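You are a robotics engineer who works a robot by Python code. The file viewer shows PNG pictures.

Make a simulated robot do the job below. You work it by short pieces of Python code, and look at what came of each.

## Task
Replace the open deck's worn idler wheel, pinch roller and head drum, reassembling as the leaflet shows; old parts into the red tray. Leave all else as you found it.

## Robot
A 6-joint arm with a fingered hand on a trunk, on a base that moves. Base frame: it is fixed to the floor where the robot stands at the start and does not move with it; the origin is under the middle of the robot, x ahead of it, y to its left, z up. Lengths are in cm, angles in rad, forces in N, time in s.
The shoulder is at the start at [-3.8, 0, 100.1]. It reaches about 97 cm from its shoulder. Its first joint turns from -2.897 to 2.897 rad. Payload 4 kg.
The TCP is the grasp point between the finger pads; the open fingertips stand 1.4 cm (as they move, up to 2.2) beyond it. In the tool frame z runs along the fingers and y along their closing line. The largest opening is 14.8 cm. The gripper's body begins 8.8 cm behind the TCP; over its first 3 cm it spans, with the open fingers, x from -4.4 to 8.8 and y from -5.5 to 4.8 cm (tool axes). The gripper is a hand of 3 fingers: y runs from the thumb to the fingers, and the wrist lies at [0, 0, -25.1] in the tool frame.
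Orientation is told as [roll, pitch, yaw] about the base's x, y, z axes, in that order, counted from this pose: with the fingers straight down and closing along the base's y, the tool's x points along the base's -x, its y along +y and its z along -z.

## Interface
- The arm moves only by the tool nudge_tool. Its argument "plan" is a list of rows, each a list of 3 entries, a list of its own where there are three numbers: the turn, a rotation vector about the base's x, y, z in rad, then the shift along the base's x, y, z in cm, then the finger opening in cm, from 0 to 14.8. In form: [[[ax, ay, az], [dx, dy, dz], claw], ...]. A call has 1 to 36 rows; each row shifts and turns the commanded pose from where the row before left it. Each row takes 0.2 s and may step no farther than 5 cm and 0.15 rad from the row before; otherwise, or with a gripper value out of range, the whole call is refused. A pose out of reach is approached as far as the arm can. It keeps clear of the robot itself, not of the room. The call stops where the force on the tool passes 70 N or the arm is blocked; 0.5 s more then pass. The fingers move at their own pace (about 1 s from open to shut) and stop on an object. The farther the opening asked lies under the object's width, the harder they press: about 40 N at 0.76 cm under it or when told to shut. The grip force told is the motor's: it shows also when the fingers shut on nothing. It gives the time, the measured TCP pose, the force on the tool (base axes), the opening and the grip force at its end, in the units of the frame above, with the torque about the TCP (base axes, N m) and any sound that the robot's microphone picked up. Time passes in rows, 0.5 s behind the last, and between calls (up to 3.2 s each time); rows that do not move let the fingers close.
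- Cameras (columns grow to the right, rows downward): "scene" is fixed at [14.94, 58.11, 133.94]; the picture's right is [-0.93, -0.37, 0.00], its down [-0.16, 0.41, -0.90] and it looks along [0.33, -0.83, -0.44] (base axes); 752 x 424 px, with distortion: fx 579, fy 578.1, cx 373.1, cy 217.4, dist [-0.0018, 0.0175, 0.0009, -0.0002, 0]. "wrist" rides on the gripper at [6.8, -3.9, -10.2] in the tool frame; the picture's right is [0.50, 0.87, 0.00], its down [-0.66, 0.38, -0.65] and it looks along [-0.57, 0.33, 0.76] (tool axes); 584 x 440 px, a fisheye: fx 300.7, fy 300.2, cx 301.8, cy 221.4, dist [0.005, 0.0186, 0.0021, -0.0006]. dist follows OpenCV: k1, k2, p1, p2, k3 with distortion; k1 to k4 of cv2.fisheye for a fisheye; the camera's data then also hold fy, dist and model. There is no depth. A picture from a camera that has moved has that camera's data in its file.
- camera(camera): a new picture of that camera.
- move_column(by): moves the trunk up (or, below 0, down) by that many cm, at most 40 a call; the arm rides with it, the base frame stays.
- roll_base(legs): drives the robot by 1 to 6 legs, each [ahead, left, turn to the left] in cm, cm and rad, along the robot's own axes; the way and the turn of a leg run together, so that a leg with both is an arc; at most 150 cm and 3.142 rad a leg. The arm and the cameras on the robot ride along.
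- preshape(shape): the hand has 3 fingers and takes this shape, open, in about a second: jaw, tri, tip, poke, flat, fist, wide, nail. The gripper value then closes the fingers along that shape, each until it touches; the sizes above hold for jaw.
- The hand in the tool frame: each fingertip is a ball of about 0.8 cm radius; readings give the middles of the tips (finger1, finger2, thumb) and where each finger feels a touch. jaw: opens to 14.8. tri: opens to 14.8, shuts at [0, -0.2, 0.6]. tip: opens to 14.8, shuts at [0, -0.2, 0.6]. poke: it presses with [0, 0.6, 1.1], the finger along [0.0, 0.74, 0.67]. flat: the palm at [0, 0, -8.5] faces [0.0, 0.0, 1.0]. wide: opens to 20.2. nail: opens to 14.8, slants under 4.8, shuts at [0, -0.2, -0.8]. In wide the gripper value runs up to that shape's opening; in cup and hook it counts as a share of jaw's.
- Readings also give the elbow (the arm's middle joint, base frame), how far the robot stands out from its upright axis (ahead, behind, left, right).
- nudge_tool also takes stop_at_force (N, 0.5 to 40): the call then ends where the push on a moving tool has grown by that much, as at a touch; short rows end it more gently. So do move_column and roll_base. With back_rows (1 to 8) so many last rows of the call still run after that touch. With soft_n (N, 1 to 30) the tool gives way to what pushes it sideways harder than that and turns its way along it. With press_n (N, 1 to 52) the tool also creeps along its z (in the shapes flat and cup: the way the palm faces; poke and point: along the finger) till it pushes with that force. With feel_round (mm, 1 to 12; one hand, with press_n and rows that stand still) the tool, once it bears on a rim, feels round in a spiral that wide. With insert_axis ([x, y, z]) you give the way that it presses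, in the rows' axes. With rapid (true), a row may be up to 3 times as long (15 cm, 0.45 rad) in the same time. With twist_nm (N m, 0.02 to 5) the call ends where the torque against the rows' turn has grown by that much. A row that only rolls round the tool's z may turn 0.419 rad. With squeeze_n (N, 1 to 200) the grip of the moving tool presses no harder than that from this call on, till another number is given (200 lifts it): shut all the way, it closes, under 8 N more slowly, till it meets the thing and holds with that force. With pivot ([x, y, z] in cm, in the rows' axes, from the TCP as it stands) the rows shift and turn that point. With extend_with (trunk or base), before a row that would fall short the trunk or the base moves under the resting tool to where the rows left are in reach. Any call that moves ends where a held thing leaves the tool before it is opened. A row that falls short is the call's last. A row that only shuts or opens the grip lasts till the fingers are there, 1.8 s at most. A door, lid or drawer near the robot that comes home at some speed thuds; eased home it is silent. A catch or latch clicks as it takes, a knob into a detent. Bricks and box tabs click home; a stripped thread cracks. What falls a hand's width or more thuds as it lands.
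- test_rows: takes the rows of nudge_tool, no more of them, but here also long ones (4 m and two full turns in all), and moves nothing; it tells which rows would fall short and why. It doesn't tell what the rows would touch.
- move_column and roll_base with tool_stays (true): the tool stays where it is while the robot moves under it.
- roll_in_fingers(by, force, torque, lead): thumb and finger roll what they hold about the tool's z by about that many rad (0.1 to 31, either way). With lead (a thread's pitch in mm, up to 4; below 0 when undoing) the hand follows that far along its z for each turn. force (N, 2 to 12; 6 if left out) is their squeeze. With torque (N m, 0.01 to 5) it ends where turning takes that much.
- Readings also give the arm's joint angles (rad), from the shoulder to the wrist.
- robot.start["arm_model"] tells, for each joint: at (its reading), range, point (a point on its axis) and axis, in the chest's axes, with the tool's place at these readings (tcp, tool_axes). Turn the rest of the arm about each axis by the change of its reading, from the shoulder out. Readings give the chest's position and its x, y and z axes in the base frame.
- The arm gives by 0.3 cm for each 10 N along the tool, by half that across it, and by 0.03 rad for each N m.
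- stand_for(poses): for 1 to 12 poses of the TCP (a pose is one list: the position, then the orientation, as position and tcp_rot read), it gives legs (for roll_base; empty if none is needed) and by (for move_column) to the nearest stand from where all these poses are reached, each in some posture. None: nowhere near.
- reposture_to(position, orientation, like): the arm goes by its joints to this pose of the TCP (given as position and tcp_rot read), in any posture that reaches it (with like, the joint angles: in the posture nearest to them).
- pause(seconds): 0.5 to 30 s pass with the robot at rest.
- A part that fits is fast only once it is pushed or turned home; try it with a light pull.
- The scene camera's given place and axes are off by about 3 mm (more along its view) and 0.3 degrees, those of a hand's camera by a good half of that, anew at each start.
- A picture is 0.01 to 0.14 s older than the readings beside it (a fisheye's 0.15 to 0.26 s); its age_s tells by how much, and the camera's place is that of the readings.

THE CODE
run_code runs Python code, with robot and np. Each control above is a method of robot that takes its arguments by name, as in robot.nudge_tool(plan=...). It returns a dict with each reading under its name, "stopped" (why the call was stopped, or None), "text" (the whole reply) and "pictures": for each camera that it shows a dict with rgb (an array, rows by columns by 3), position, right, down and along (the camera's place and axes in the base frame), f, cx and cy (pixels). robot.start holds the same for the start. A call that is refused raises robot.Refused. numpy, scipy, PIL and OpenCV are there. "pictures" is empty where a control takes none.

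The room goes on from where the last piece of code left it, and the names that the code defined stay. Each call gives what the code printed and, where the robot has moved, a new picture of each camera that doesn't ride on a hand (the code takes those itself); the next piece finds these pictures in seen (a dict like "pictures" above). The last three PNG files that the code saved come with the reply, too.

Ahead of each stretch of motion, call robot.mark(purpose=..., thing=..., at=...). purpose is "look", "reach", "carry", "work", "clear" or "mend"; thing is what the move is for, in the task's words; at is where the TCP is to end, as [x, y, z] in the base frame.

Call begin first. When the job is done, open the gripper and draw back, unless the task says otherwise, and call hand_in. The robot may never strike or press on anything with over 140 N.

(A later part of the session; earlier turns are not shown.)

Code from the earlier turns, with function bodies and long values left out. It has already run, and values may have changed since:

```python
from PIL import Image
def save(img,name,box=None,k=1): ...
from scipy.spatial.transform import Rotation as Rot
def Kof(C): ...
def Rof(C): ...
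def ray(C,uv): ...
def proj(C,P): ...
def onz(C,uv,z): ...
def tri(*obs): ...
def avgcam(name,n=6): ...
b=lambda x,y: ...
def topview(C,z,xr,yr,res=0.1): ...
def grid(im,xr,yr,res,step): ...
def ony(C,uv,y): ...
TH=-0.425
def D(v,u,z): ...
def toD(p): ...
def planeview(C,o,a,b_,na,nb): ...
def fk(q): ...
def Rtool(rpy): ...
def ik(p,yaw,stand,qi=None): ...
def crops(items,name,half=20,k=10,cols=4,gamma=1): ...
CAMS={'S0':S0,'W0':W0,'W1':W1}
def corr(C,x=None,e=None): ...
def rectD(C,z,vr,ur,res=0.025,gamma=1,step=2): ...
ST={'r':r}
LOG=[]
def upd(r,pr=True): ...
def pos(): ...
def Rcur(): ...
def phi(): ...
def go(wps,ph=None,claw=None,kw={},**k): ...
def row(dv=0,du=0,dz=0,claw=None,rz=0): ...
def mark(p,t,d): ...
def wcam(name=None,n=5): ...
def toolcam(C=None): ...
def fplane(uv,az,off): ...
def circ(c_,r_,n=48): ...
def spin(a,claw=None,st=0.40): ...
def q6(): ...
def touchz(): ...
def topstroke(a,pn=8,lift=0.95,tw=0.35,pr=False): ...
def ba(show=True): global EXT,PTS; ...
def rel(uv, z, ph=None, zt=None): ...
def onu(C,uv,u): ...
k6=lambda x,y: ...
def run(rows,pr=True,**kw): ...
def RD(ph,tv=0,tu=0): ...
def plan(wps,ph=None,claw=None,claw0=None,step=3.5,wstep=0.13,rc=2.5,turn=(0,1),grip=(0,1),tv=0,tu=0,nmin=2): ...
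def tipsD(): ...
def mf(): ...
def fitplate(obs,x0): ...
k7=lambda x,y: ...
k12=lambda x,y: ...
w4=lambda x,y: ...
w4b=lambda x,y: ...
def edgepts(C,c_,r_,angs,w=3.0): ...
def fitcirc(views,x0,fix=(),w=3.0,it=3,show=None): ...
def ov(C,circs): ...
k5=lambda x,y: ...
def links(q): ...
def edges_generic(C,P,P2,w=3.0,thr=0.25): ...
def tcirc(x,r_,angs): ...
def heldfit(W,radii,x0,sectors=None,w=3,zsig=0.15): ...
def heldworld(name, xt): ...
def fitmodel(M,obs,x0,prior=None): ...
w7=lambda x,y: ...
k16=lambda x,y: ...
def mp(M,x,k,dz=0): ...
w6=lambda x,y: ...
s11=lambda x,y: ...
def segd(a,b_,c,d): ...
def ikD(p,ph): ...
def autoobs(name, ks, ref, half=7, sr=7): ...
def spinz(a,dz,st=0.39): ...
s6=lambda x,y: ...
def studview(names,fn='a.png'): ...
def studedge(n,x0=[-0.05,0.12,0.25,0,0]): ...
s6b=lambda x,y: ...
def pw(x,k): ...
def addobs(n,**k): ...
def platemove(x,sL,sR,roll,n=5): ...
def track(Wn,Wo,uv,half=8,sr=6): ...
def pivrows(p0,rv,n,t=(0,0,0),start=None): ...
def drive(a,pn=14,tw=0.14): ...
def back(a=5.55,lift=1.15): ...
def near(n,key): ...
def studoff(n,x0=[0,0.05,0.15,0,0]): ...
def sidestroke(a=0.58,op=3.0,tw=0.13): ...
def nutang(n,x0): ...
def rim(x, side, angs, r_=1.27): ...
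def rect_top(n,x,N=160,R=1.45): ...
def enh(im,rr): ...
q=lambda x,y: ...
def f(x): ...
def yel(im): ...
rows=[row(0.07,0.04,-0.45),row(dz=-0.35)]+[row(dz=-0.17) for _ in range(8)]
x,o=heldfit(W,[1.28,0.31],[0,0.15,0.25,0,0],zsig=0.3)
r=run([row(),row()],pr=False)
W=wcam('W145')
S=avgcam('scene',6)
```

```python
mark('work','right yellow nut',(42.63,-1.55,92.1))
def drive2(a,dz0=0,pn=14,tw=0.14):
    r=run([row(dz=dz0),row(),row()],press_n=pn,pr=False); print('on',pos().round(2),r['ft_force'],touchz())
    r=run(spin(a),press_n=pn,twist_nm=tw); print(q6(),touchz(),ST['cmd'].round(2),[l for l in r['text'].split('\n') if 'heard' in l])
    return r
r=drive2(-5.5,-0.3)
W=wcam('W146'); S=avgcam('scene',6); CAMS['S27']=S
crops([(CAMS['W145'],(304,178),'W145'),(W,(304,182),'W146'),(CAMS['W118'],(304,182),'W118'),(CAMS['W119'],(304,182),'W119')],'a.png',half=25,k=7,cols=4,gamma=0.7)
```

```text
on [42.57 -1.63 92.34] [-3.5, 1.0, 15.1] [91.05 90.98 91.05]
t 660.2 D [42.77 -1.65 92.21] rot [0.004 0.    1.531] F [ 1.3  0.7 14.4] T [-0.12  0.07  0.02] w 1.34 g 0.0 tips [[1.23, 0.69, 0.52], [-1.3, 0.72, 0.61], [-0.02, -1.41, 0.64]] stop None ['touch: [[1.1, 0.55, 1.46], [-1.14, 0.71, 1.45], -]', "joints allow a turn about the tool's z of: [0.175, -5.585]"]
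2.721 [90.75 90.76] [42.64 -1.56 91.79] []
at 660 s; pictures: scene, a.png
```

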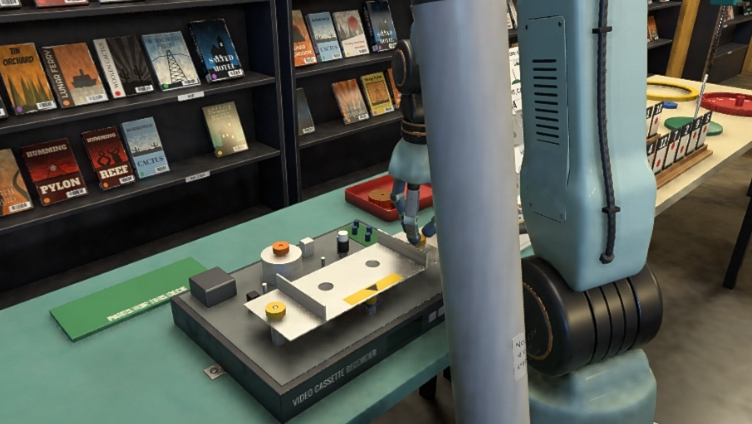

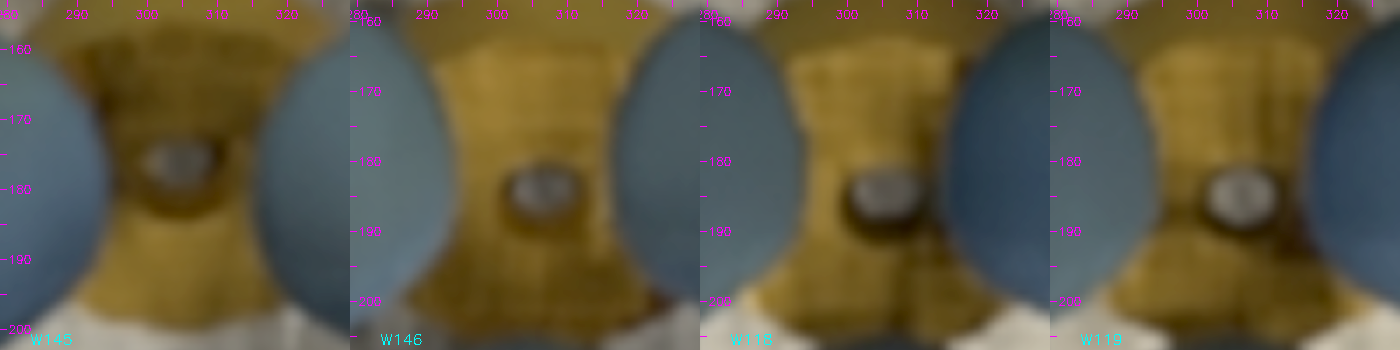

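```python
for k in range(2):
    r=back(5.5); print('back',pos().round(2),round(q6(),2),r.get('touch'),r['stopped'])
    r=drive2(-5.5)
    W=wcam('W%d'%(147+k))
    if r['stopped']: break
crops([(CAMS[n],(304,182),n) for n in ('W146','W147','W148','W118','W119','W120') if n in CAMS],'a.png',half=20,k=10,cols=3,gamma=0.7)
```

```text
back [42.58 -1.61 92.38] -2.79 [None, [-1.14, 0.5, 1.55], None] None
on [42.63 -1.45 92.18] [1.0, 2.8, 14.5] [90.79 90.82 90.89]
t 667.8 D [42.59 -1.54 92.1 ] rot [ 0.006 -0.007  1.534] F [-1.8 -1.8 14.4] T [0.09 0.11 0.01] w 1.27 g 0.1 tips [[1.25, 0.82, 0.61], [-1.15, 0.64, 0.46], [-0.06, -1.41, 0.52]] stop None ['touch: [-, [-1.03, 0.57, 1.39], -]', "joints allow a turn about the tool's z of: [0.175, -5.585]"]
2.71 [90.72] [42.63 -1.57 91.68] []
back [42.54 -1.55 92.19] -2.79 None None
on [42.67 -1.54 91.89] [-0.6, 1.0, 14.5] [90.7  90.66 90.69]
t 675.5 D [42.5  -1.48 91.86] rot [0.001 0.004 1.537] F [-3.2 -0.7 11.3] T [0.01 0.   0.03] w 1.38 g 5.2 tips [[1.18, 0.58, 0.56], [-1.2, 0.8, 0.45], [-0.04, -1.28, 0.57]] stop None ['touch: [[1.05, 0.34, 1.31], [-1.0, 0.66, 1.29], [0.15, -1.34, 1.31]]', "joints allow a turn about the tool's z of: [0.175, -5.585]"]
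2.719 [90.55 90.57 90.55] [42.61 -1.56 91.44] []
at 676 s; pictures: scene, a.png
```

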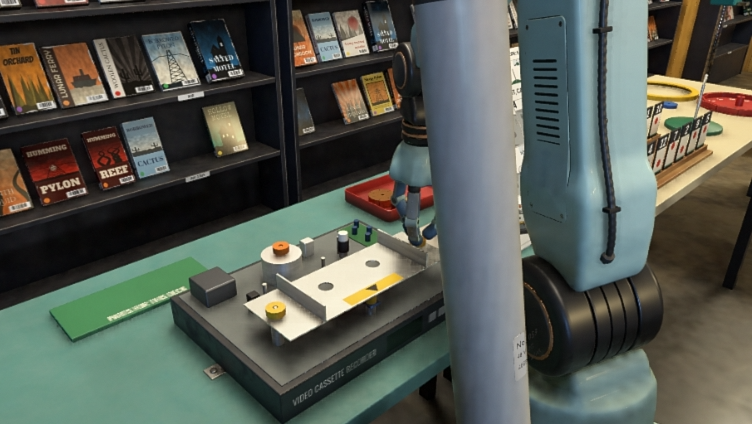

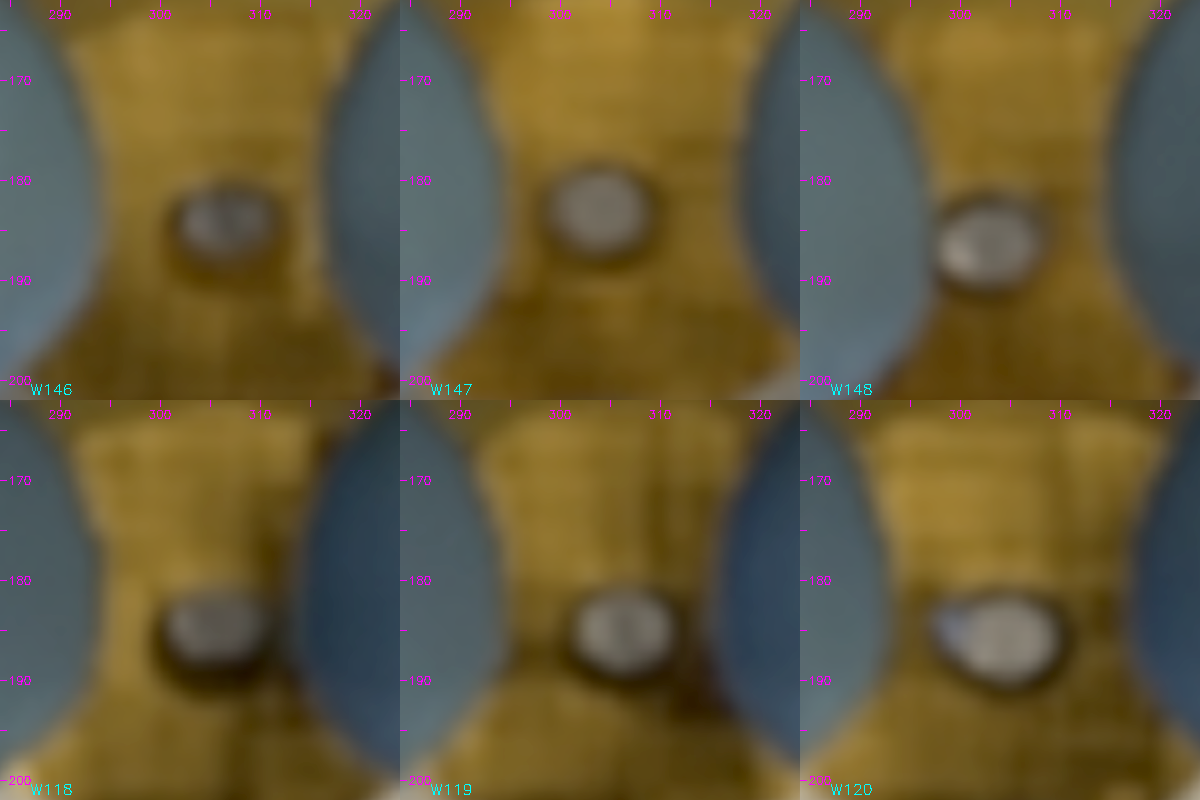

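```python
r=back(4.7,lift=1.25); print('back',pos().round(2),round(q6(),2),r.get('touch'),r['stopped'])
r=run([row(dz=-0.1),row(),row()],press_n=14,pr=False); print('on',pos().round(2),r['ft_force'],touchz())
r=run(spin(-2.3)+spin(-1.6,st=0.27),press_n=14,twist_nm=0.14); print(q6(),phi(),touchz(),ST['cmd'].round(2),[l for l in r['text'].split('\n') if 'heard' in l])
W=wcam('W149')
crops([(CAMS[n],(304,182),n) for n in ('W148','W149','W120')],'a.png',half=20,k=10,cols=3,gamma=0.7)
```

```text
back [42.67 -1.56 92.73] 2.6 None stopped in row 3: the held thing left the tool; the commanded pose is now the measured one
on [42.54 -1.62 91.8 ] [-3.5, -0.8, 14.4] [90.42 90.4  90.4 ]
t 678.5 D [42.4  -1.71 92.02] rot [-0.004 -0.006  1.218] F [-1.9 -0.5 15.9] T [-0.04  0.14  0.05] w 1.32 g 0.0 tips [[1.12, 0.51, 0.43], [-1.25, 0.9, 0.62], [-0.01, -1.51, 0.61]] stop None ['touch: [[0.86, 0.56, 1.39], [-1.23, 0.58, 1.34], -]', 'out of reach, approached as far as the arm can: row 2 (row 2: joint 6 at its end (1 is at the shoulder); short by 0.0 cm and 0.332 rad)', "joints allow a turn about the tool's z of: [0.0, -5.934]"]
3.011 1.218 [90.62 90.69] [42.61 -1.56 91.6 ] []
at 679 s; pictures: scene, a.png
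```

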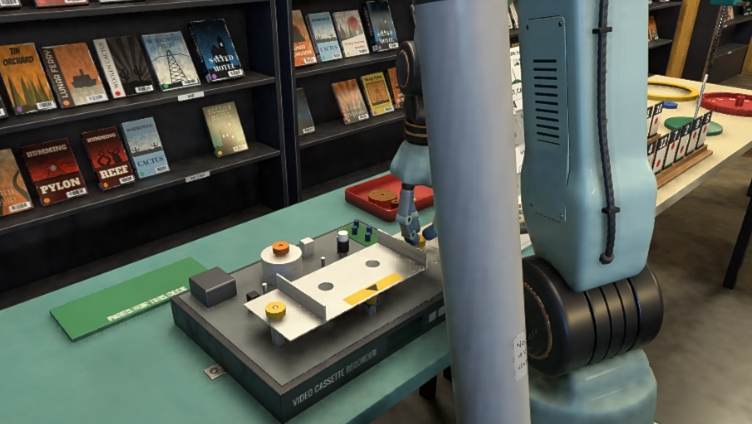

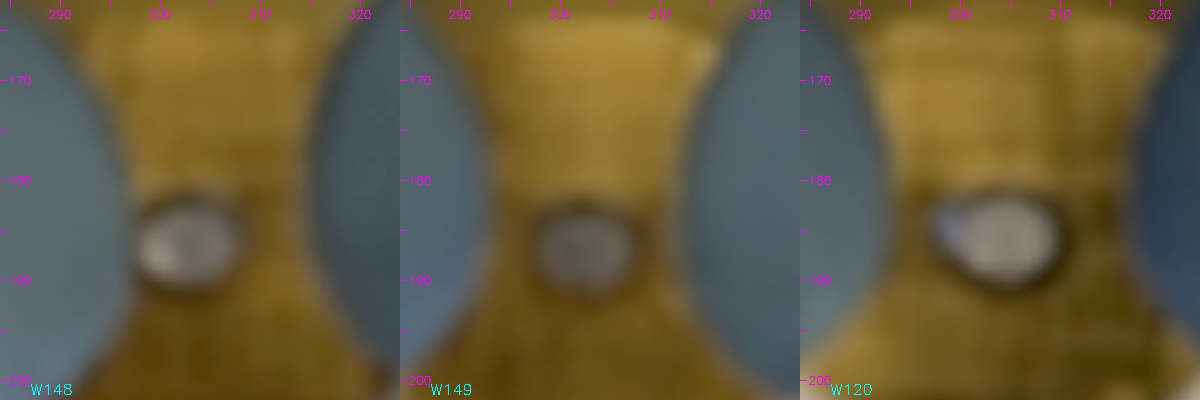

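```python
mark('mend','right yellow nut',(42.6,-1.55,92.2))
r=run([row(dz=1.2)]+spin(4.8)+[row(dz=-0.55)])
print(pos().round(2),ST['cmd'].round(2),round(q6(),2),phi(),r.get('touch'),r['stopped'])
ST['R']=Rot.from_euler('xyz',r['tcp_rot'])
```

```text
t 681.8 D [42.61 -1.5  92.26] rot [ 0.     0.003 -0.273] F [-0.4  1.1  0.3] T [-0.   -0.01  0.02] w 1.28 g 0.0 tips [[1.29, 0.71, 0.53], [-1.25, 0.9, 0.62], [-0.01, -1.51, 0.61]] stop None ["joints allow a turn about the tool's z of: [4.712, -1.222]"]
[42.61 -1.5  92.26] [42.61 -1.55 92.25] -1.76 -0.27299999999999996 None None
at 682 s; pictures: scene
```

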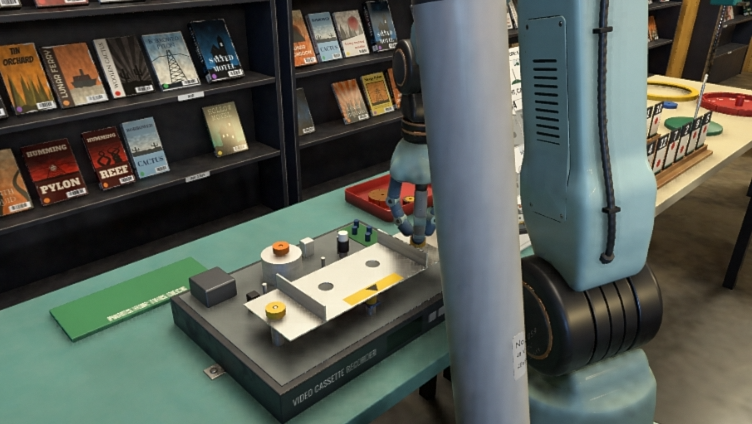

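```python
mark('work','right yellow nut',(42.6,-1.55,91.9))
r=run([row(dz=-0.2),row(),row()],press_n=14,pr=False); print('on',pos().round(2),r['ft_force'],touchz(),r['stopped'])
if not r['stopped']:
    r=run(spin(-1.9)+spin(-1.8,st=0.27),press_n=14,twist_nm=0.14); print(q6(),phi(),touchz(),ST['cmd'].round(2),[l for l in r['text'].split('\n') if 'heard' in l])
W=wcam('W150')
crops([(CAMS[n],(304,182),n) for n in ('W148','W149','W150')],'a.png',half=20,k=10,cols=3,gamma=0.7)
```

```text
on [42.72 -1.6  91.84] [1.5, 1.0, 16.6] [90.71 90.66 90.61] None
t 685.5 D [42.44 -1.75 91.71] rot [-0.003 -0.003  2.317] F [-3.7 -3.8 10.6] T [0.   0.09 0.09] w 1.37 g 0.1 tips [[1.41, 0.93, 0.73], [-0.96, 0.95, 0.58], [-0.01, -1.51, 0.61]] stop None ['touch: [[1.07, 0.51, 1.22], [-0.78, 0.66, 1.23], [0.05, -1.31, 1.26]]', "joints allow a turn about the tool's z of: [1.047, -4.887]"]
1.925 2.3169999999999997 [90.49 90.48 90.45] [42.61 -1.55 91.29] []
at 686 s; pictures: scene, a.png
```

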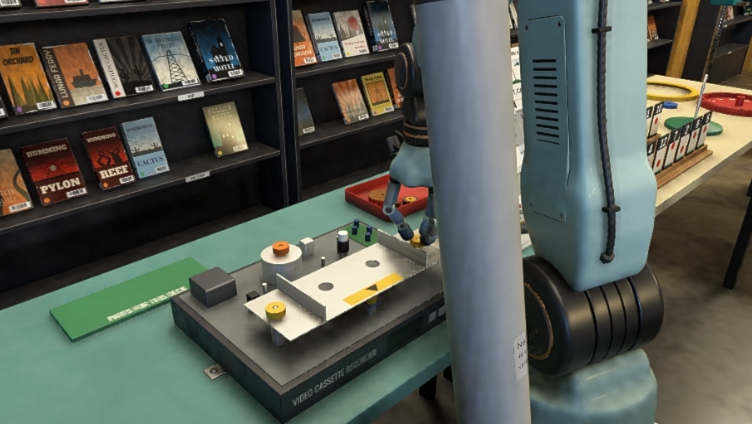

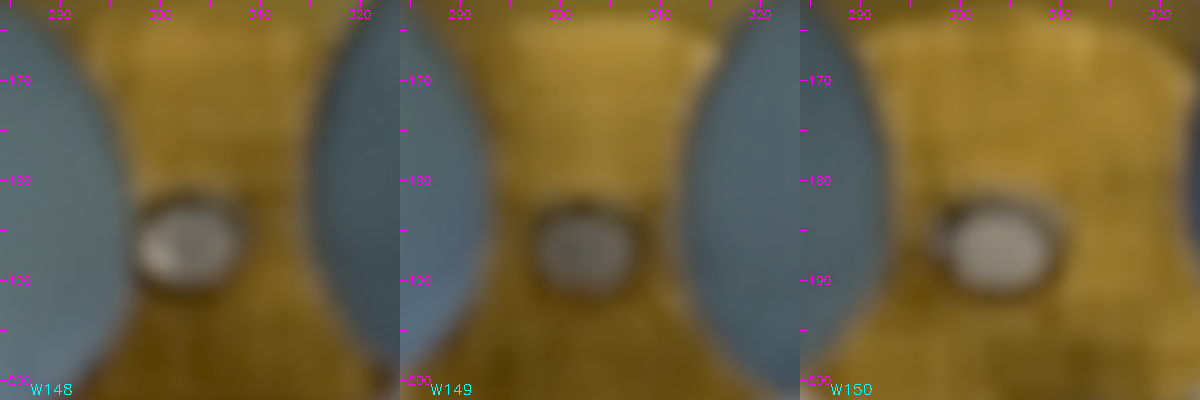

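```python
r=run([row(dz=0.85,claw=1.7),row(claw=3.3),row(claw=3.3)]); print(r.get('touch'),r['stopped'])
if not r['stopped']:
    r=run([row(dz=-0.6),row(dz=-0.4),row(dz=-0.25)],stop_at_force=4)
    print(pos().round(2),ST['cmd'].round(2),r.get('touch'),r['stopped'])
W=wcam('W151'); x,o=heldfit(W,[1.28,0.31],[0,0.1,0.25,0,0],zsig=0.2)
crops([(W,(304,195),'W151',o),(CAMS['W131'],(304,195),'W131')],'a.png',half=40,k=8,cols=2,gamma=0.8)
studoff('W151',list(x)); a151=nutang('W151',list(x))
```

```text
t 686.7 D [42.59 -1.7  92.22] rot [-0.007 -0.002  2.311] F [-0.2  0.9  0. ] T [ 0.   -0.01 -0.03] w 3.22 g 0.2 tips [[2.12, 1.13, 0.6], [-2.13, 1.24, 0.54], [-0.01, -2.48, 0.65]] stop None ['mean force: [-0.07, -0.51, -0.3]', "joints allow a turn about the tool's z of: [1.047, -4.887]"]
None None
t 687.7 D [42.68 -1.61 91.  ] rot [-0.007 -0.002  2.311] F [ 0.2 -0.1 -0.5] T [0.01 0.   0.  ] w 3.22 g 0.0 tips [[2.12, 1.13, 0.6], [-2.13, 1.24, 0.54], [-0.01, -2.48, 0.65]] stop None ["joints allow a turn about the tool's z of: [1.047, -4.887]"]
[42.68 -1.61 91.  ] [42.62 -1.59 90.93] None None
held [ 0.147  0.056  0.076  0.088 -0.149] med 0.4 63
W151 stud-hole [0.06 0.59] [304.3 200. ]
W151 phi 2.311 in hand 0.139 world mod 30deg 0.078 amp 0.011 43 [ 0.22 -0.02  0.08]
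at 688 s; pictures: scene, a.png
```

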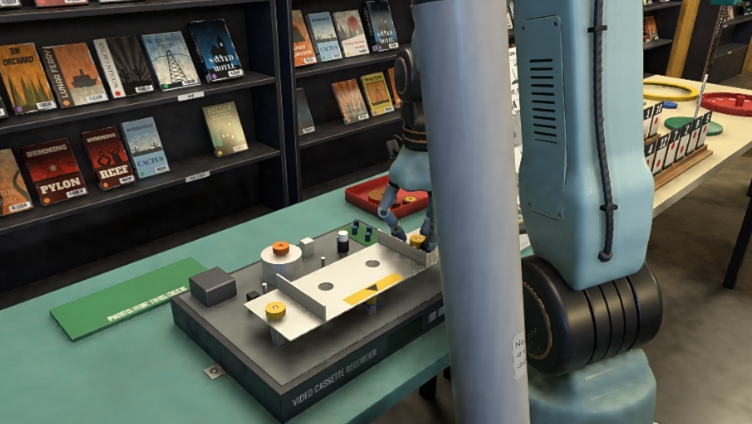

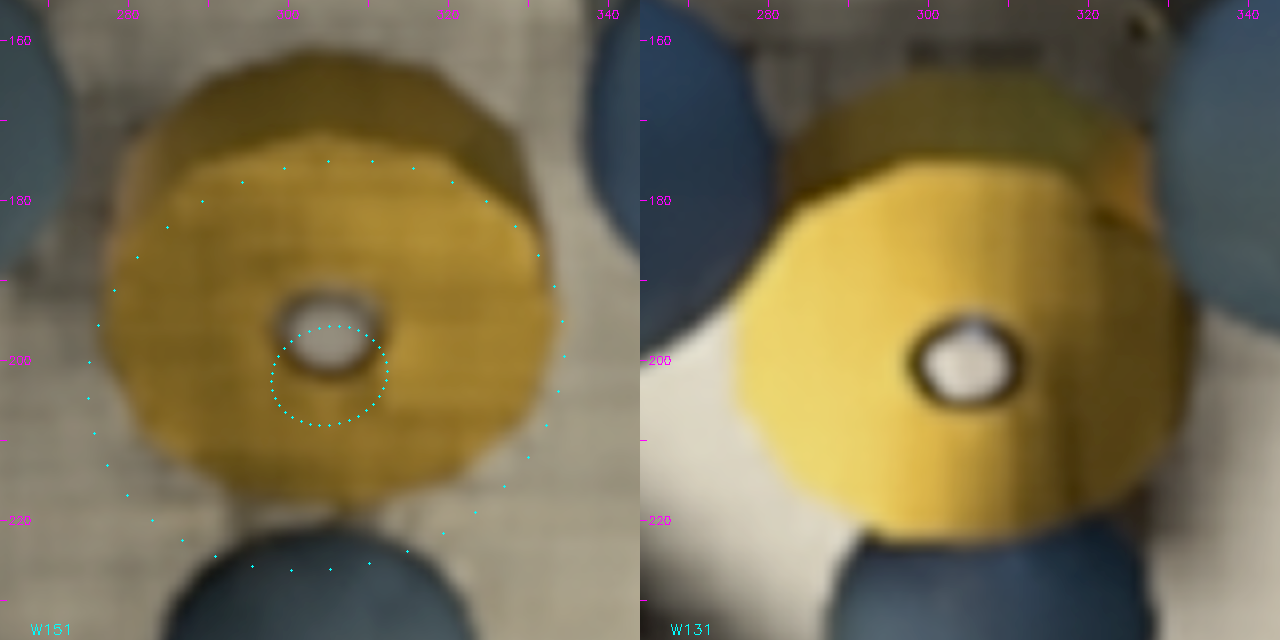

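```python
x,o=heldfit(CAMS['W151'],[1.28,0.31],[0.05,0.1,0.6,0,0],zsig=0.5)
studoff('W151',list(x)); a151=nutang('W151',list(x))
x131,_=heldfit(CAMS['W131'],[1.28,0.31],[0.0,0.1,0.35,0,0],zsig=0.5)
x129,_=heldfit(CAMS['W129'],[1.28,0.31],[0.0,0.1,0.3,0,0],zsig=0.5)
print(toD(Rtool(ST['r']['tcp_rot'])@x[:3]).round(2))
```

```text
held [0.024 0.125 0.67  0.007 0.032] med 0.3 105
W151 stud-hole [0.07 0.58] [304.9 196.5]
W151 phi 2.311 in hand -0.064 world mod 30deg 0.28 amp 0.018 139 [0.02 0.13 0.68]
held [-0.011  0.136  0.442 -0.021 -0.004] med 0.2 87
held [ 0.069  0.126  0.275  0.13  -0.041] med 0.29 65
[-0.07 -0.1  -0.67]
at 688 s; pictures: none, as the robot has not moved
```

```python
r=run([row(-0.03,-0.03,-0.38,claw=3.3),row(claw=0),row(claw=0)],squeeze_n=24); print(r.get('touch'),mf())
t0=r['ft_torque'][2]
if not r['stopped']:
    r=run([row(rz=-0.06) for _ in range(7)],twist_nm=0.18)
    print(phi(),t0,r['ft_torque'],toD(r['ft_force']).round(1),r.get('touch'),[l for l in r['text'].split('\n') if 'heard' in l])
W=wcam('W152'); x,o=heldfit(W,[1.28,0.31],[0.0,0.12,0.3,0,0],zsig=0.1); a152=nutang('W152',list(x)); studoff('W152',list(x))
crops([(W,(304,195),'W152',o),(CAMS['W130'],(304,195),'W130')],'a.png',half=40,k=8,cols=2,gamma=0.8)
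```

```text
t 689.1 D [42.68 -1.61 90.68] rot [-0.007 -0.005  2.316] F [-0.6  3.2  1.7] T [-0.   -0.04  0.06] w 1.84 g 24.2 tips [[1.47, 0.97, 0.53], [-1.48, 0.69, 0.51], [-0.05, -1.64, 0.62]] stop None ['mean force: [0.29, 2.24, 4.73]', 'touch: [[1.09, 0.67, 0.61], [-1.1, 0.61, 0.62], [0.13, -1.22, 0.64]]', "joints allow a turn about the tool's z of: [1.047, -4.887]"]
[[1.09, 0.67, 0.61], [-1.1, 0.61, 0.62], [0.13, -1.22, 0.64]] [-0.659  2.16   4.73 ]
t 690.8 D [42.6  -1.51 90.65] rot [-0.002  0.002  2.072] F [ 0.3 -0.3  0.5] T [-0.08 -0.    0.16] w 1.78 g 24.0 tips [[1.66, 0.82, 0.62], [-1.34, 0.72, 0.5], [-0.05, -1.64, 0.62]] stop stopped in row 5: the torque grew by the amount asked; the commanded pose is now the measured one ['touch: [[1.27, 0.64, 0.64], [-0.92, 0.57, 0.51], [0.05, -1.06, 0.55]]', "joints allow a turn about the tool's z of: [0.698, -5.061]", 'stopped in row 5: the torque grew by the amount asked; the commanded pose is now the measured one']
2.072 0.06 [-0.07, 0.03, 0.16] [ 0.3 -0.3  0.5] [[1.27, 0.64, 0.64], [-0.92, 0.57, 0.51], [0.05, -1.06, 0.55]] []
held [ 0.251  0.072  0.06  -0.086  0.107] med 0.29 78
W152 phi 2.072 in hand -0.08 world mod 30deg 0.057 amp 0.016 70 [0.33 0.04 0.06]
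W152 stud-hole [0.78 0.85] [309.2 200.5]
at 691 s; pictures: scene, a.png
```

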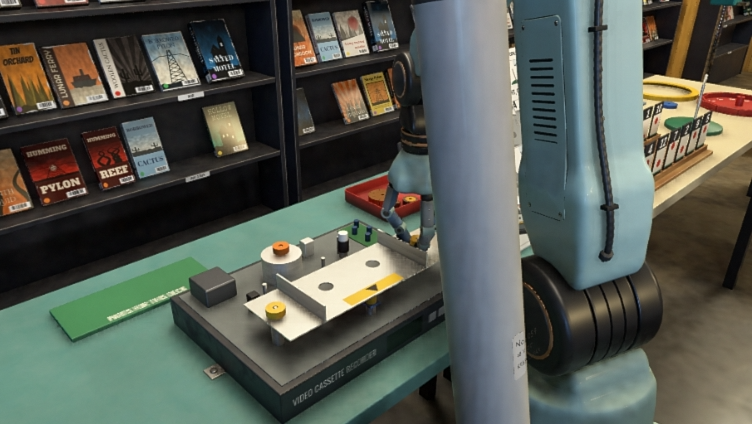

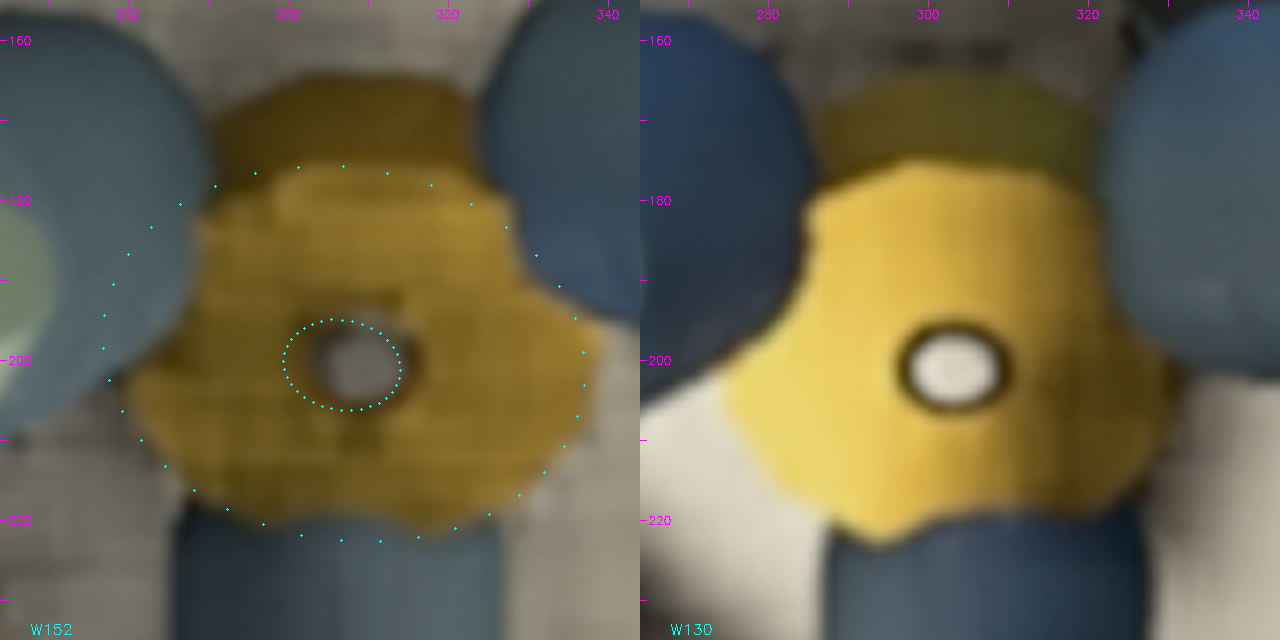

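```python
x,o=heldfit(CAMS['W152'],[1.28,0.31],[0.08,0.3,0.35,0,0],zsig=0.05); a152=nutang('W152',list(x))
r=run([row(rz=-0.03) for _ in range(4)]+[row(),row()],twist_nm=0.1)
print(phi(),r['ft_torque'],toD(r['ft_force']).round(1),r.get('touch'),[l for l in r['text'].split('\n') if 'heard' in l])
W=wcam('W153'); x,o=heldfit(W,[1.28,0.31],[0.08,0.3,0.35,0,0],zsig=0.05); a153=nutang('W153',list(x))
crops([(CAMS['W152'],(306,195),'W152'),(W,(306,195),'W153',o)],'a.png',half=40,k=8,cols=2,gamma=0.8)
```

```text
held [ 0.134  0.305  0.349  0.018 -0.025] med 0.22 76
W152 phi 2.072 in hand -0.227 world mod 30deg 0.205 amp 0.018 118 [0.13 0.3  0.35]
t 692.5 D [42.63 -1.51 90.65] rot [-0.002  0.005  1.996] F [ 0.9  0.4 -0.5] T [-0.01 -0.02  0.27] w 1.77 g 24.0 tips [[1.63, 0.91, 0.59], [-1.45, 0.73, 0.48], [-0.05, -1.64, 0.62]] stop stopped in row 4: the torque grew by the amount asked; the commanded pose is now the measured one ['touch: [[1.21, 0.68, 0.62], [-0.95, 0.46, 0.55], [0.15, -1.11, 0.58]]', "joints allow a turn about the tool's z of: [0.698, -5.236]", 'stopped in row 4: the torque grew by the amount asked; the commanded pose is now the measured one']
1.996 [-0.02, -0.01, 0.27] [ 0.9  0.4 -0.5] [[1.21, 0.68, 0.62], [-0.95, 0.46, 0.55], [0.15, -1.11, 0.58]] []
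held [ 0.131  0.279  0.316 -0.003 -0.01 ] med 0.24 97
W153 phi 1.996 in hand -0.236 world mod 30deg 0.137 amp 0.011 114 [0.13 0.28 0.31]
at 692 s; pictures: scene, a.png
```

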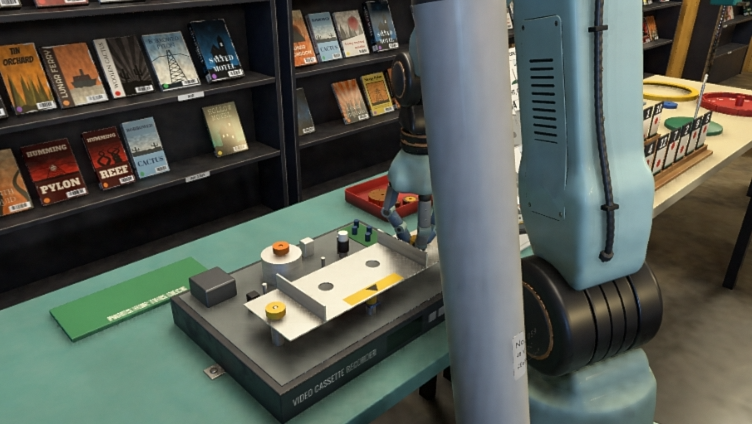

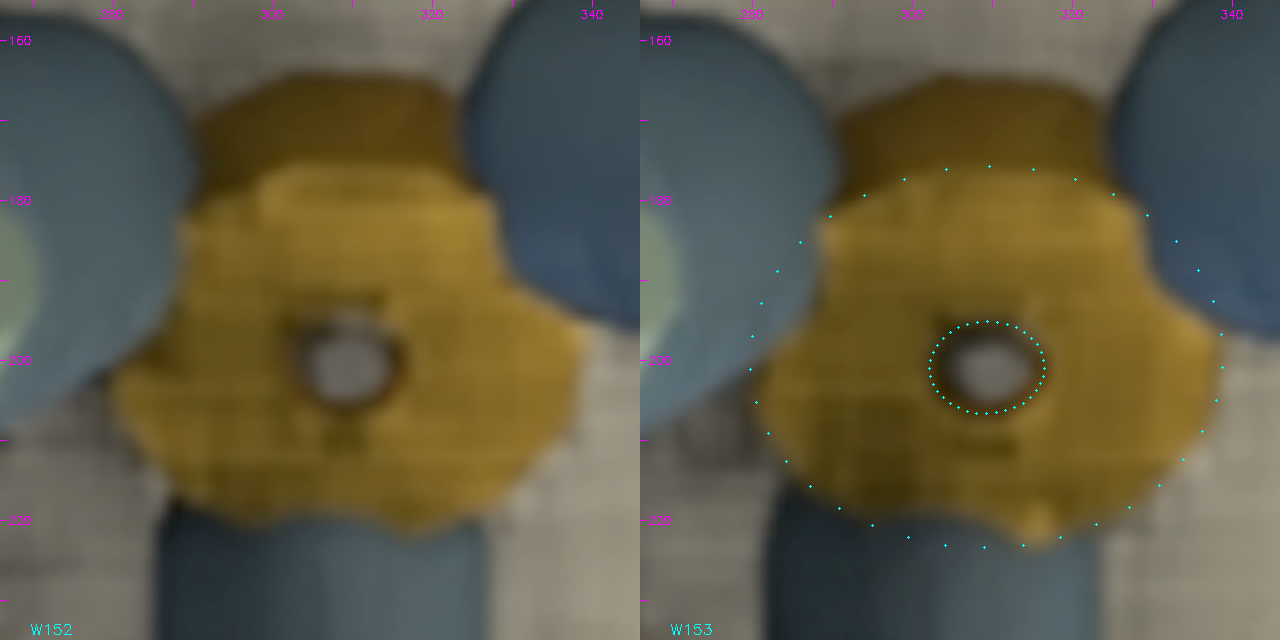

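```python
mark('clear','right yellow nut',(42.6,-1.55,100))
r=run([row(claw=3.4),row(claw=3.4),row(claw=3.4)]); print(r.get('touch'),r['grip_width'],mf())
W=wcam('W154'); x,o=heldfit(W,[1.28,0.31],[0.1,0.25,0.33,0,0],zsig=0.1); a154=nutang('W154',list(x)); studoff('W154',list(x)); studedge('W154',list(x))
for n in ['W121','W122','W123','W124','W125','W126','W127','W128','W129','W130','W131']:
    r_=CAMS[n]['r']; print(n,'Tz',r_['ft_torque'],'F',toD(r_['ft_force']).round(1),end=' ')
    try: nutang(n,[0,0.12,0.3,0,0])
    except Exception as e: print(e)
studoff('W131',list(x131)); studedge('W131',list(x131))
x3,_=heldfit(CAMS['W3'],[1.28,0.31],[0,0.1,0.2,0,0],zsig=0.3); studoff('W3',list(x3)); studedge('W3',list(x3))
crops([(W,(306,200),'W154 R'),(CAMS['W131'],(306,200),'W131 L'),(CAMS['W3'],(306,200),'W3 L start')],'a.png',half=18,k=12,cols=3,gamma=0.8)
```

```text
t 693.8 D [42.61 -1.5  90.66] rot [-0.002  0.004  1.988] F [-0.   0.3 -0.2] T [-0.   -0.01 -0.01] w 3.47 g 0.1 tips [[2.24, 1.36, 0.57], [-2.2, 1.35, 0.56], [-0.01, -2.52, 0.54]] stop None ['mean force: [0.28, -0.06, 0.56]', "joints allow a turn about the tool's z of: [0.698, -5.236]"]
None 3.47 [0.28  0.061 0.56 ]
held [ 0.13   0.282  0.336  0.001 -0.017] med 0.21 120
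W154 phi 1.988 in hand -0.23 world mod 30deg 0.123 amp 0.007 143 [0.13 0.29 0.34]
W154 stud-hole [0.65 1.24] [309.3 200.8]
W154 [310.1 199.9] R [74 69 64 58 51 49 48 50 54 59 66 72 78 81 83 84 84 84 83 80] B [24 25 26 26 25 27 30 36 41 48 55 62 68 71 72 73 73 71 70 64]
W121 Tz [0.01, 0.01, 0.01] F [ 0.1 -0.5 -0.2] W121 phi -0.706 in hand -0.096 world mod 30deg 0.437 amp 0.003 117 [-0.14  0.14  0.31]
W122 Tz [0.02, -0.01, 0.05] F [2.3 1.7 0.4] W122 phi -1.267 in hand -0.162 world mod 30deg 0.466 amp 0.013 126 [-0.15  0.11  0.3 ]
W123 Tz [-0.06, 0.01, 0.06] F [ 2.6 -3.2  0.1] W123 phi -1.267 in hand 0.02 world mod 30deg 0.284 amp 0.017 110 [-0.15  0.13  0.3 ]
W124 Tz [0.08, -0.04, 0.15] F [-1.3  1.3  0. ] W124 phi -1.173 in hand 0.178 world mod 30deg 0.219 amp 0.016 76 [-0.15  0.16  0.29]
W125 Tz [-0.1, -0.03, 0.18] F [-1.3  6.4 -0.2] W125 phi -1.309 in hand 0.229 world mod 30deg 0.032 amp 0.029 33 [-0.07  0.14  0.3 ]
W126 Tz [0.01, -0.01, 0.0] F [ 1.5  1.6 -0.6] W126 phi -0.751 in hand -0.049 world mod 30deg 0.345 amp 0.022 121 [-0.01  0.06  0.31]
W127 Tz [0.0, 0.02, 0.05] F [ 2.7 -1.6  0.1] W127 phi -0.848 in hand -0.171 world mod 30deg 0.37 amp 0.017 110 [0.02 0.05 0.31]
W128 Tz [-0.02, 0.02, 0.09] F [2.3 1.2 0.4] W128 phi -0.95 in hand -0.151 world mod 30deg 0.249 amp 0.013 54 [0.05 0.13 0.3 ]
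W129 Tz [-0.02, -0.01, 0.14] F [ 1.7  0.9 -0.7] W129 phi -1.05 in hand -0.136 world mod 30deg 0.133 amp 0.01 48 [0.05 0.14 0.3 ]
W130 Tz [0.01, 0.01, 0.19] F [2.1 1.5 0.3] W130 phi -1.143 in hand -0.114 world mod 30deg 0.018 amp 0.006 54 [0.05 0.14 0.3 ]
W131 Tz [-0.01, 0.02, -0.02] F [-0.6  0.4  0.2] W131 phi -1.15 in hand -0.198 world mod 30deg 0.095 amp 0.016 159 [0.   0.13 0.42]
W131 stud-hole [-1.85  0.28] [304.8 200.3]
W131 [302.9 201.8] R [ 99  97 106 122 143 161 178 189 196 199 199 196 193 188 180 168 154 136 117 114] B [ 53  61  76  95 117 136 152 162 169 171 171 170 167 161 154 140 121  97  67  50]
held [ 0.162 -0.056 -0.079  0.08  -0.101] med 0.31 78
W3 stud-hole [-0.01  0.19] [301.4 205. ]
W3 [300.9 204.9] R [154 134 116 127 147 171 195 211 224 229 232 232 232 232 232 229 225 213 198 170] B [ 56  55  57  82 115 145 174 191 204 209 211 211 211 211 211 208 204 189 172 135]
at 694 s; pictures: scene, a.png
```

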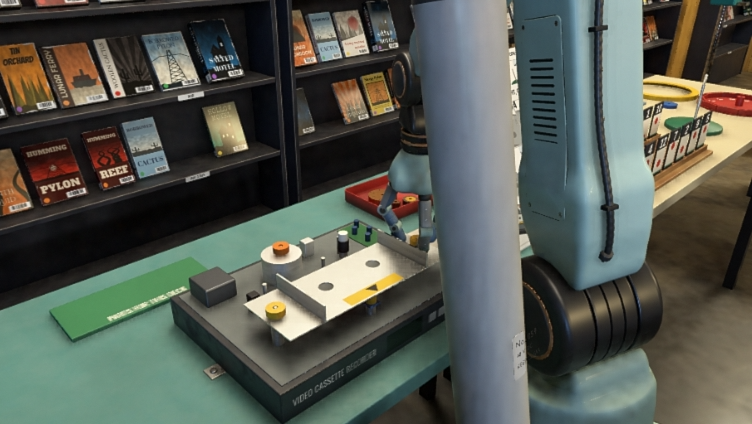

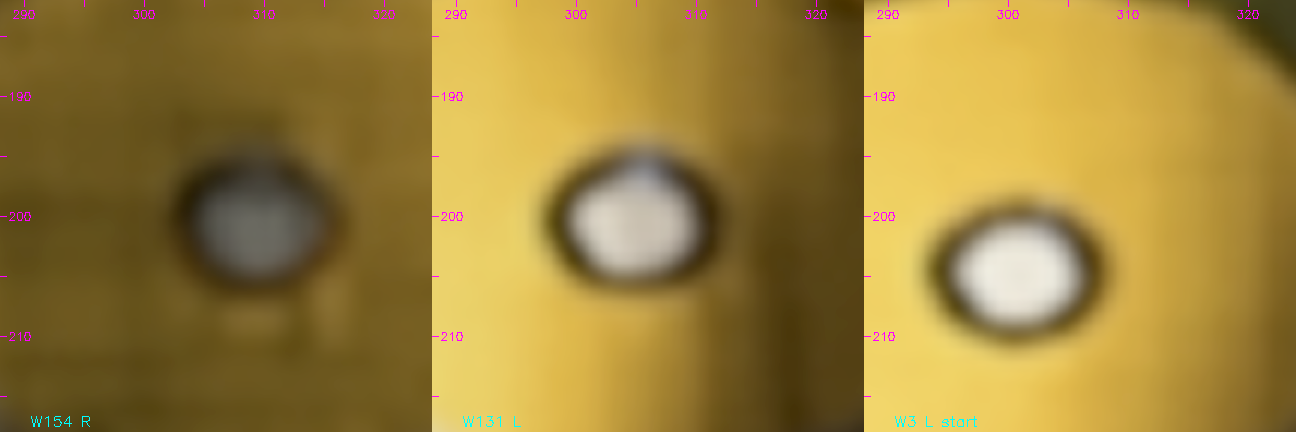

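```python
for r_ in LOG:
    if 'position' not in r_: continue
    p=toD(r_['position']); t=r_['t']
    near=(abs(p[0]-42.6)<1 and (abs(p[1]-25.4)<1 or abs(p[1]+1.6)<1) and p[2]<92.6) or (abs(p[0]-55.35)<1 and abs(p[1]-15.4)<1 and p[2]<92.6)
    if near and (t<620) and r_['grasp_force']>3:
        print(t,p.round(1),'phi',round(r_['tcp_rot'][2]-TH,2),'Tz',r_['ft_torque'][2],'g',r_['grasp_force'],(r_['stopped'] or '')[:45],[l[:110] for l in r_['text'].split('\n') if 'heard' in l or 'roll' in l])
```

```text
9.7 [42.4 25.6 90.8] phi -1.05 Tz -0.01 g 7.1  []
43.3 [42.6 25.4 92.1] phi -1.16 Tz -0.01 g 10.0 the grip shut on nothing ['fingers rolled: -1.868']
74.1 [42.5 25.4 90.7] phi 1.05 Tz 0.01 g 10.2  []
75.2 [42.5 25.3 90.7] phi 1.05 Tz 0.03 g 14.0 stopped in row 3: the force on the tool chang []
95.5 [42.6 25.2 90.9] phi 0.66 Tz -0.02 g 11.3  []
97.1 [42.6 25.3 91.1] phi 1.38 Tz -0.01 g 11.0  []
113.5 [42.5 -1.4 90.8] phi -2.5 Tz -0.04 g 22.0  []
114.7 [42.5 -1.4 90.8] phi -2.38 Tz -0.08 g 21.9  []
116.2 [42.4 -1.6 90.7] phi -1.81 Tz -0.03 g 22.3  []
153.2 [42.4 -1.5 90.9] phi -0.28 Tz 0.03 g 11.5  []
155.1 [42.5 -1.6 91.3] phi 0.37 Tz 0.03 g 11.1  []
387.7 [55.4 15.3 90.8] phi 2.13 Tz 0.03 g 13.9  []
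391.5 [55.4 15.3 90.9] phi 1.35 Tz -0.02 g 14.2  []
397.3 [55.4 15.2 90.9] phi 2.13 Tz -0.03 g 20.1  []
400.7 [55.3 15.3 90.9] phi 1.36 Tz -0.01 g 20.1  []
406.8 [55.3 15.3 91. ] phi 2.13 Tz -0.05 g 20.0  []
410.3 [55.4 15.3 91.1] phi 1.35 Tz -0.01 g 19.6  []
411.4 [55.4 15.3 91.1] phi 1.35 Tz -0.01 g 20.4 stopped in row 3: the force on the tool chang []
417.5 [55.5 15.  91. ] phi 2.13 Tz -0.08 g 14.1  []
419.7 [55.2 15.5 91.3] phi -1.54 Tz 0.01 g 20.0  []
432.3 [55.5 15.3 89. ] phi -2.36 Tz -0.02 g 14.3  []
454.7 [55.4 15.5 89.2] phi -2.37 Tz 0.0 g 16.0 stopped in row 12: the force on the tool chan []
471.0 [55.5 15.2 91.2] phi 1.3 Tz -0.03 g 15.6 stopped in row 8: the force on the tool chang []
473.1 [55.3 15.4 91.1] phi 1.3 Tz -0.01 g 14.3  []
476.7 [55.4 15.3 90.9] phi 2.13 Tz 0.01 g 20.5  []
482.4 [55.5 15.3 90.7] phi 1.3 Tz -0.02 g 20.2  []
485.9 [55.5 15.3 90.8] phi 2.13 Tz 0.02 g 19.8  []
491.6 [55.4 15.2 90.6] phi 1.31 Tz -0.01 g 14.2  []
495.2 [55.5 15.2 90.5] phi 2.13 Tz 0.02 g 20.1  []
500.9 [55.6 15.2 90.7] phi 1.3 Tz 0.01 g 21.5  []
506.4 [55.4 15.5 90.6] phi -2.29 Tz 0.12 g 22.3 stopped in row 24: the torque grew by the amo []
507.1 [55.4 15.4 90.6] phi -2.33 Tz 0.17 g 21.8  []
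508.0 [55.4 15.5 90.6] phi -2.36 Tz 0.21 g 22.3  []
551.2 [42.7 25.3 91. ] phi 3.19 Tz 0.0 g 10.0 stopped in row 8: the force on the tool chang []
582.0 [42.5 25.5 90.6] phi -0.71 Tz 0.01 g 15.6  []
584.1 [42.7 25.5 90.7] phi -1.27 Tz 0.05 g 22.0  []
587.0 [42.6 25.4 90.7] phi -0.69 Tz 0.01 g 21.8  []
588.8 [42.6 25.3 90.7] phi -1.26 Tz 0.03 g 21.9  []
592.2 [42.5 25.3 90.6] phi -0.69 Tz -0.03 g 20.5  []
594.5 [42.5 25.5 90.7] phi -1.27 Tz 0.0 g 22.0  []
597.7 [42.5 25.4 90.7] phi -0.69 Tz 0.01 g 15.5  []
599.4 [42.6 25.4 90.6] phi -1.26 Tz 0.03 g 14.9  []
602.1 [42.6 25.4 90.6] phi -0.69 Tz -0.01 g 16.5  []
603.9 [42.5 25.5 90.7] phi -1.27 Tz 0.06 g 21.6  []
607.4 [42.5 25.5 90.7] phi -0.69 Tz -0.1 g 21.8  []
609.3 [42.5 25.5 90.6] phi -1.17 Tz 0.15 g 21.4 stopped in row 7: the torque grew by the amou []
610.1 [42.5 25.6 90.6] phi -1.22 Tz 0.13 g 22.0  []
610.9 [42.5 25.6 90.6] phi -1.26 Tz 0.14 g 21.7  []
611.6 [42.5 25.6 90.6] phi -1.31 Tz 0.18 g 21.4  []
615.5 [42.6 25.4 90.7] phi -0.75 Tz 0.0 g 20.5  []
616.4 [42.7 25.4 90.7] phi -0.85 Tz 0.05 g 23.8  []
617.3 [42.7 25.3 90.8] phi -0.95 Tz 0.09 g 24.0  []
618.2 [42.7 25.3 90.8] phi -1.05 Tz 0.14 g 24.4  []
619.1 [42.7 25.3 90.8] phi -1.14 Tz 0.19 g 24.0  []
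at 694 s; pictures: none, as the robot has not moved
```

```python
ST['R']=Rot.from_euler('xyz',ST['r']['tcp_rot'])
c=ST['cmd'].copy(); mark('clear','right yellow nut',(36,1.0,107))
r=go([(c[0],c[1],97),(36,1.0,107)],claw=9,grip=(0.3,1),step=3.0,rc=3)
r=run([row()],pr=False)
S=avgcam('scene',10); CAMS['S28']=S; W=wcam('W155')
box=(170,160,470,400)
im=np.hstack([np.array(Image.fromarray(a['rgb']).crop(box).resize((900,720),Image.LANCZOS)) for a in (CAMS['S0'],S)])
Image.fromarray(im).save('a.png'); save(W['rgb'],'b.png',k=2)
crops([(CAMS['S0'],(417,240),'S0'),(S,(417,240),'end'),(CAMS['S0'],(275,310),'S0'),(S,(275,310),'end'),(CAMS['S0'],(281,250),'S0'),(S,(281,250),'end'),(CAMS['S0'],(343,240),'S0'),(S,(343,240),'end')],'c.png',half=16,k=11,cols=4)
```

```text
t 695.1 D [41.3  -1.02 98.78] rot [-0.004  0.006  1.988] F [ 0.3 -0.5 -0.8] T [ 0.    0.01 -0.03] w 5.0 g 0.1 tips [[2.82, 1.59, 0.62], [-2.93, 1.7, 0.61], [0.02, -3.28, 0.63]] stop None ["out of reach, approached as far as the arm can: row 4 (row 4: the arm would meet the robot's body; short by 0.8 cm and 0.0 rad)", "joints allow a turn about the tool's z of: [0.0, -5.236]"]
at 696 s; pictures: scene, a.png, b.png, c.png
```

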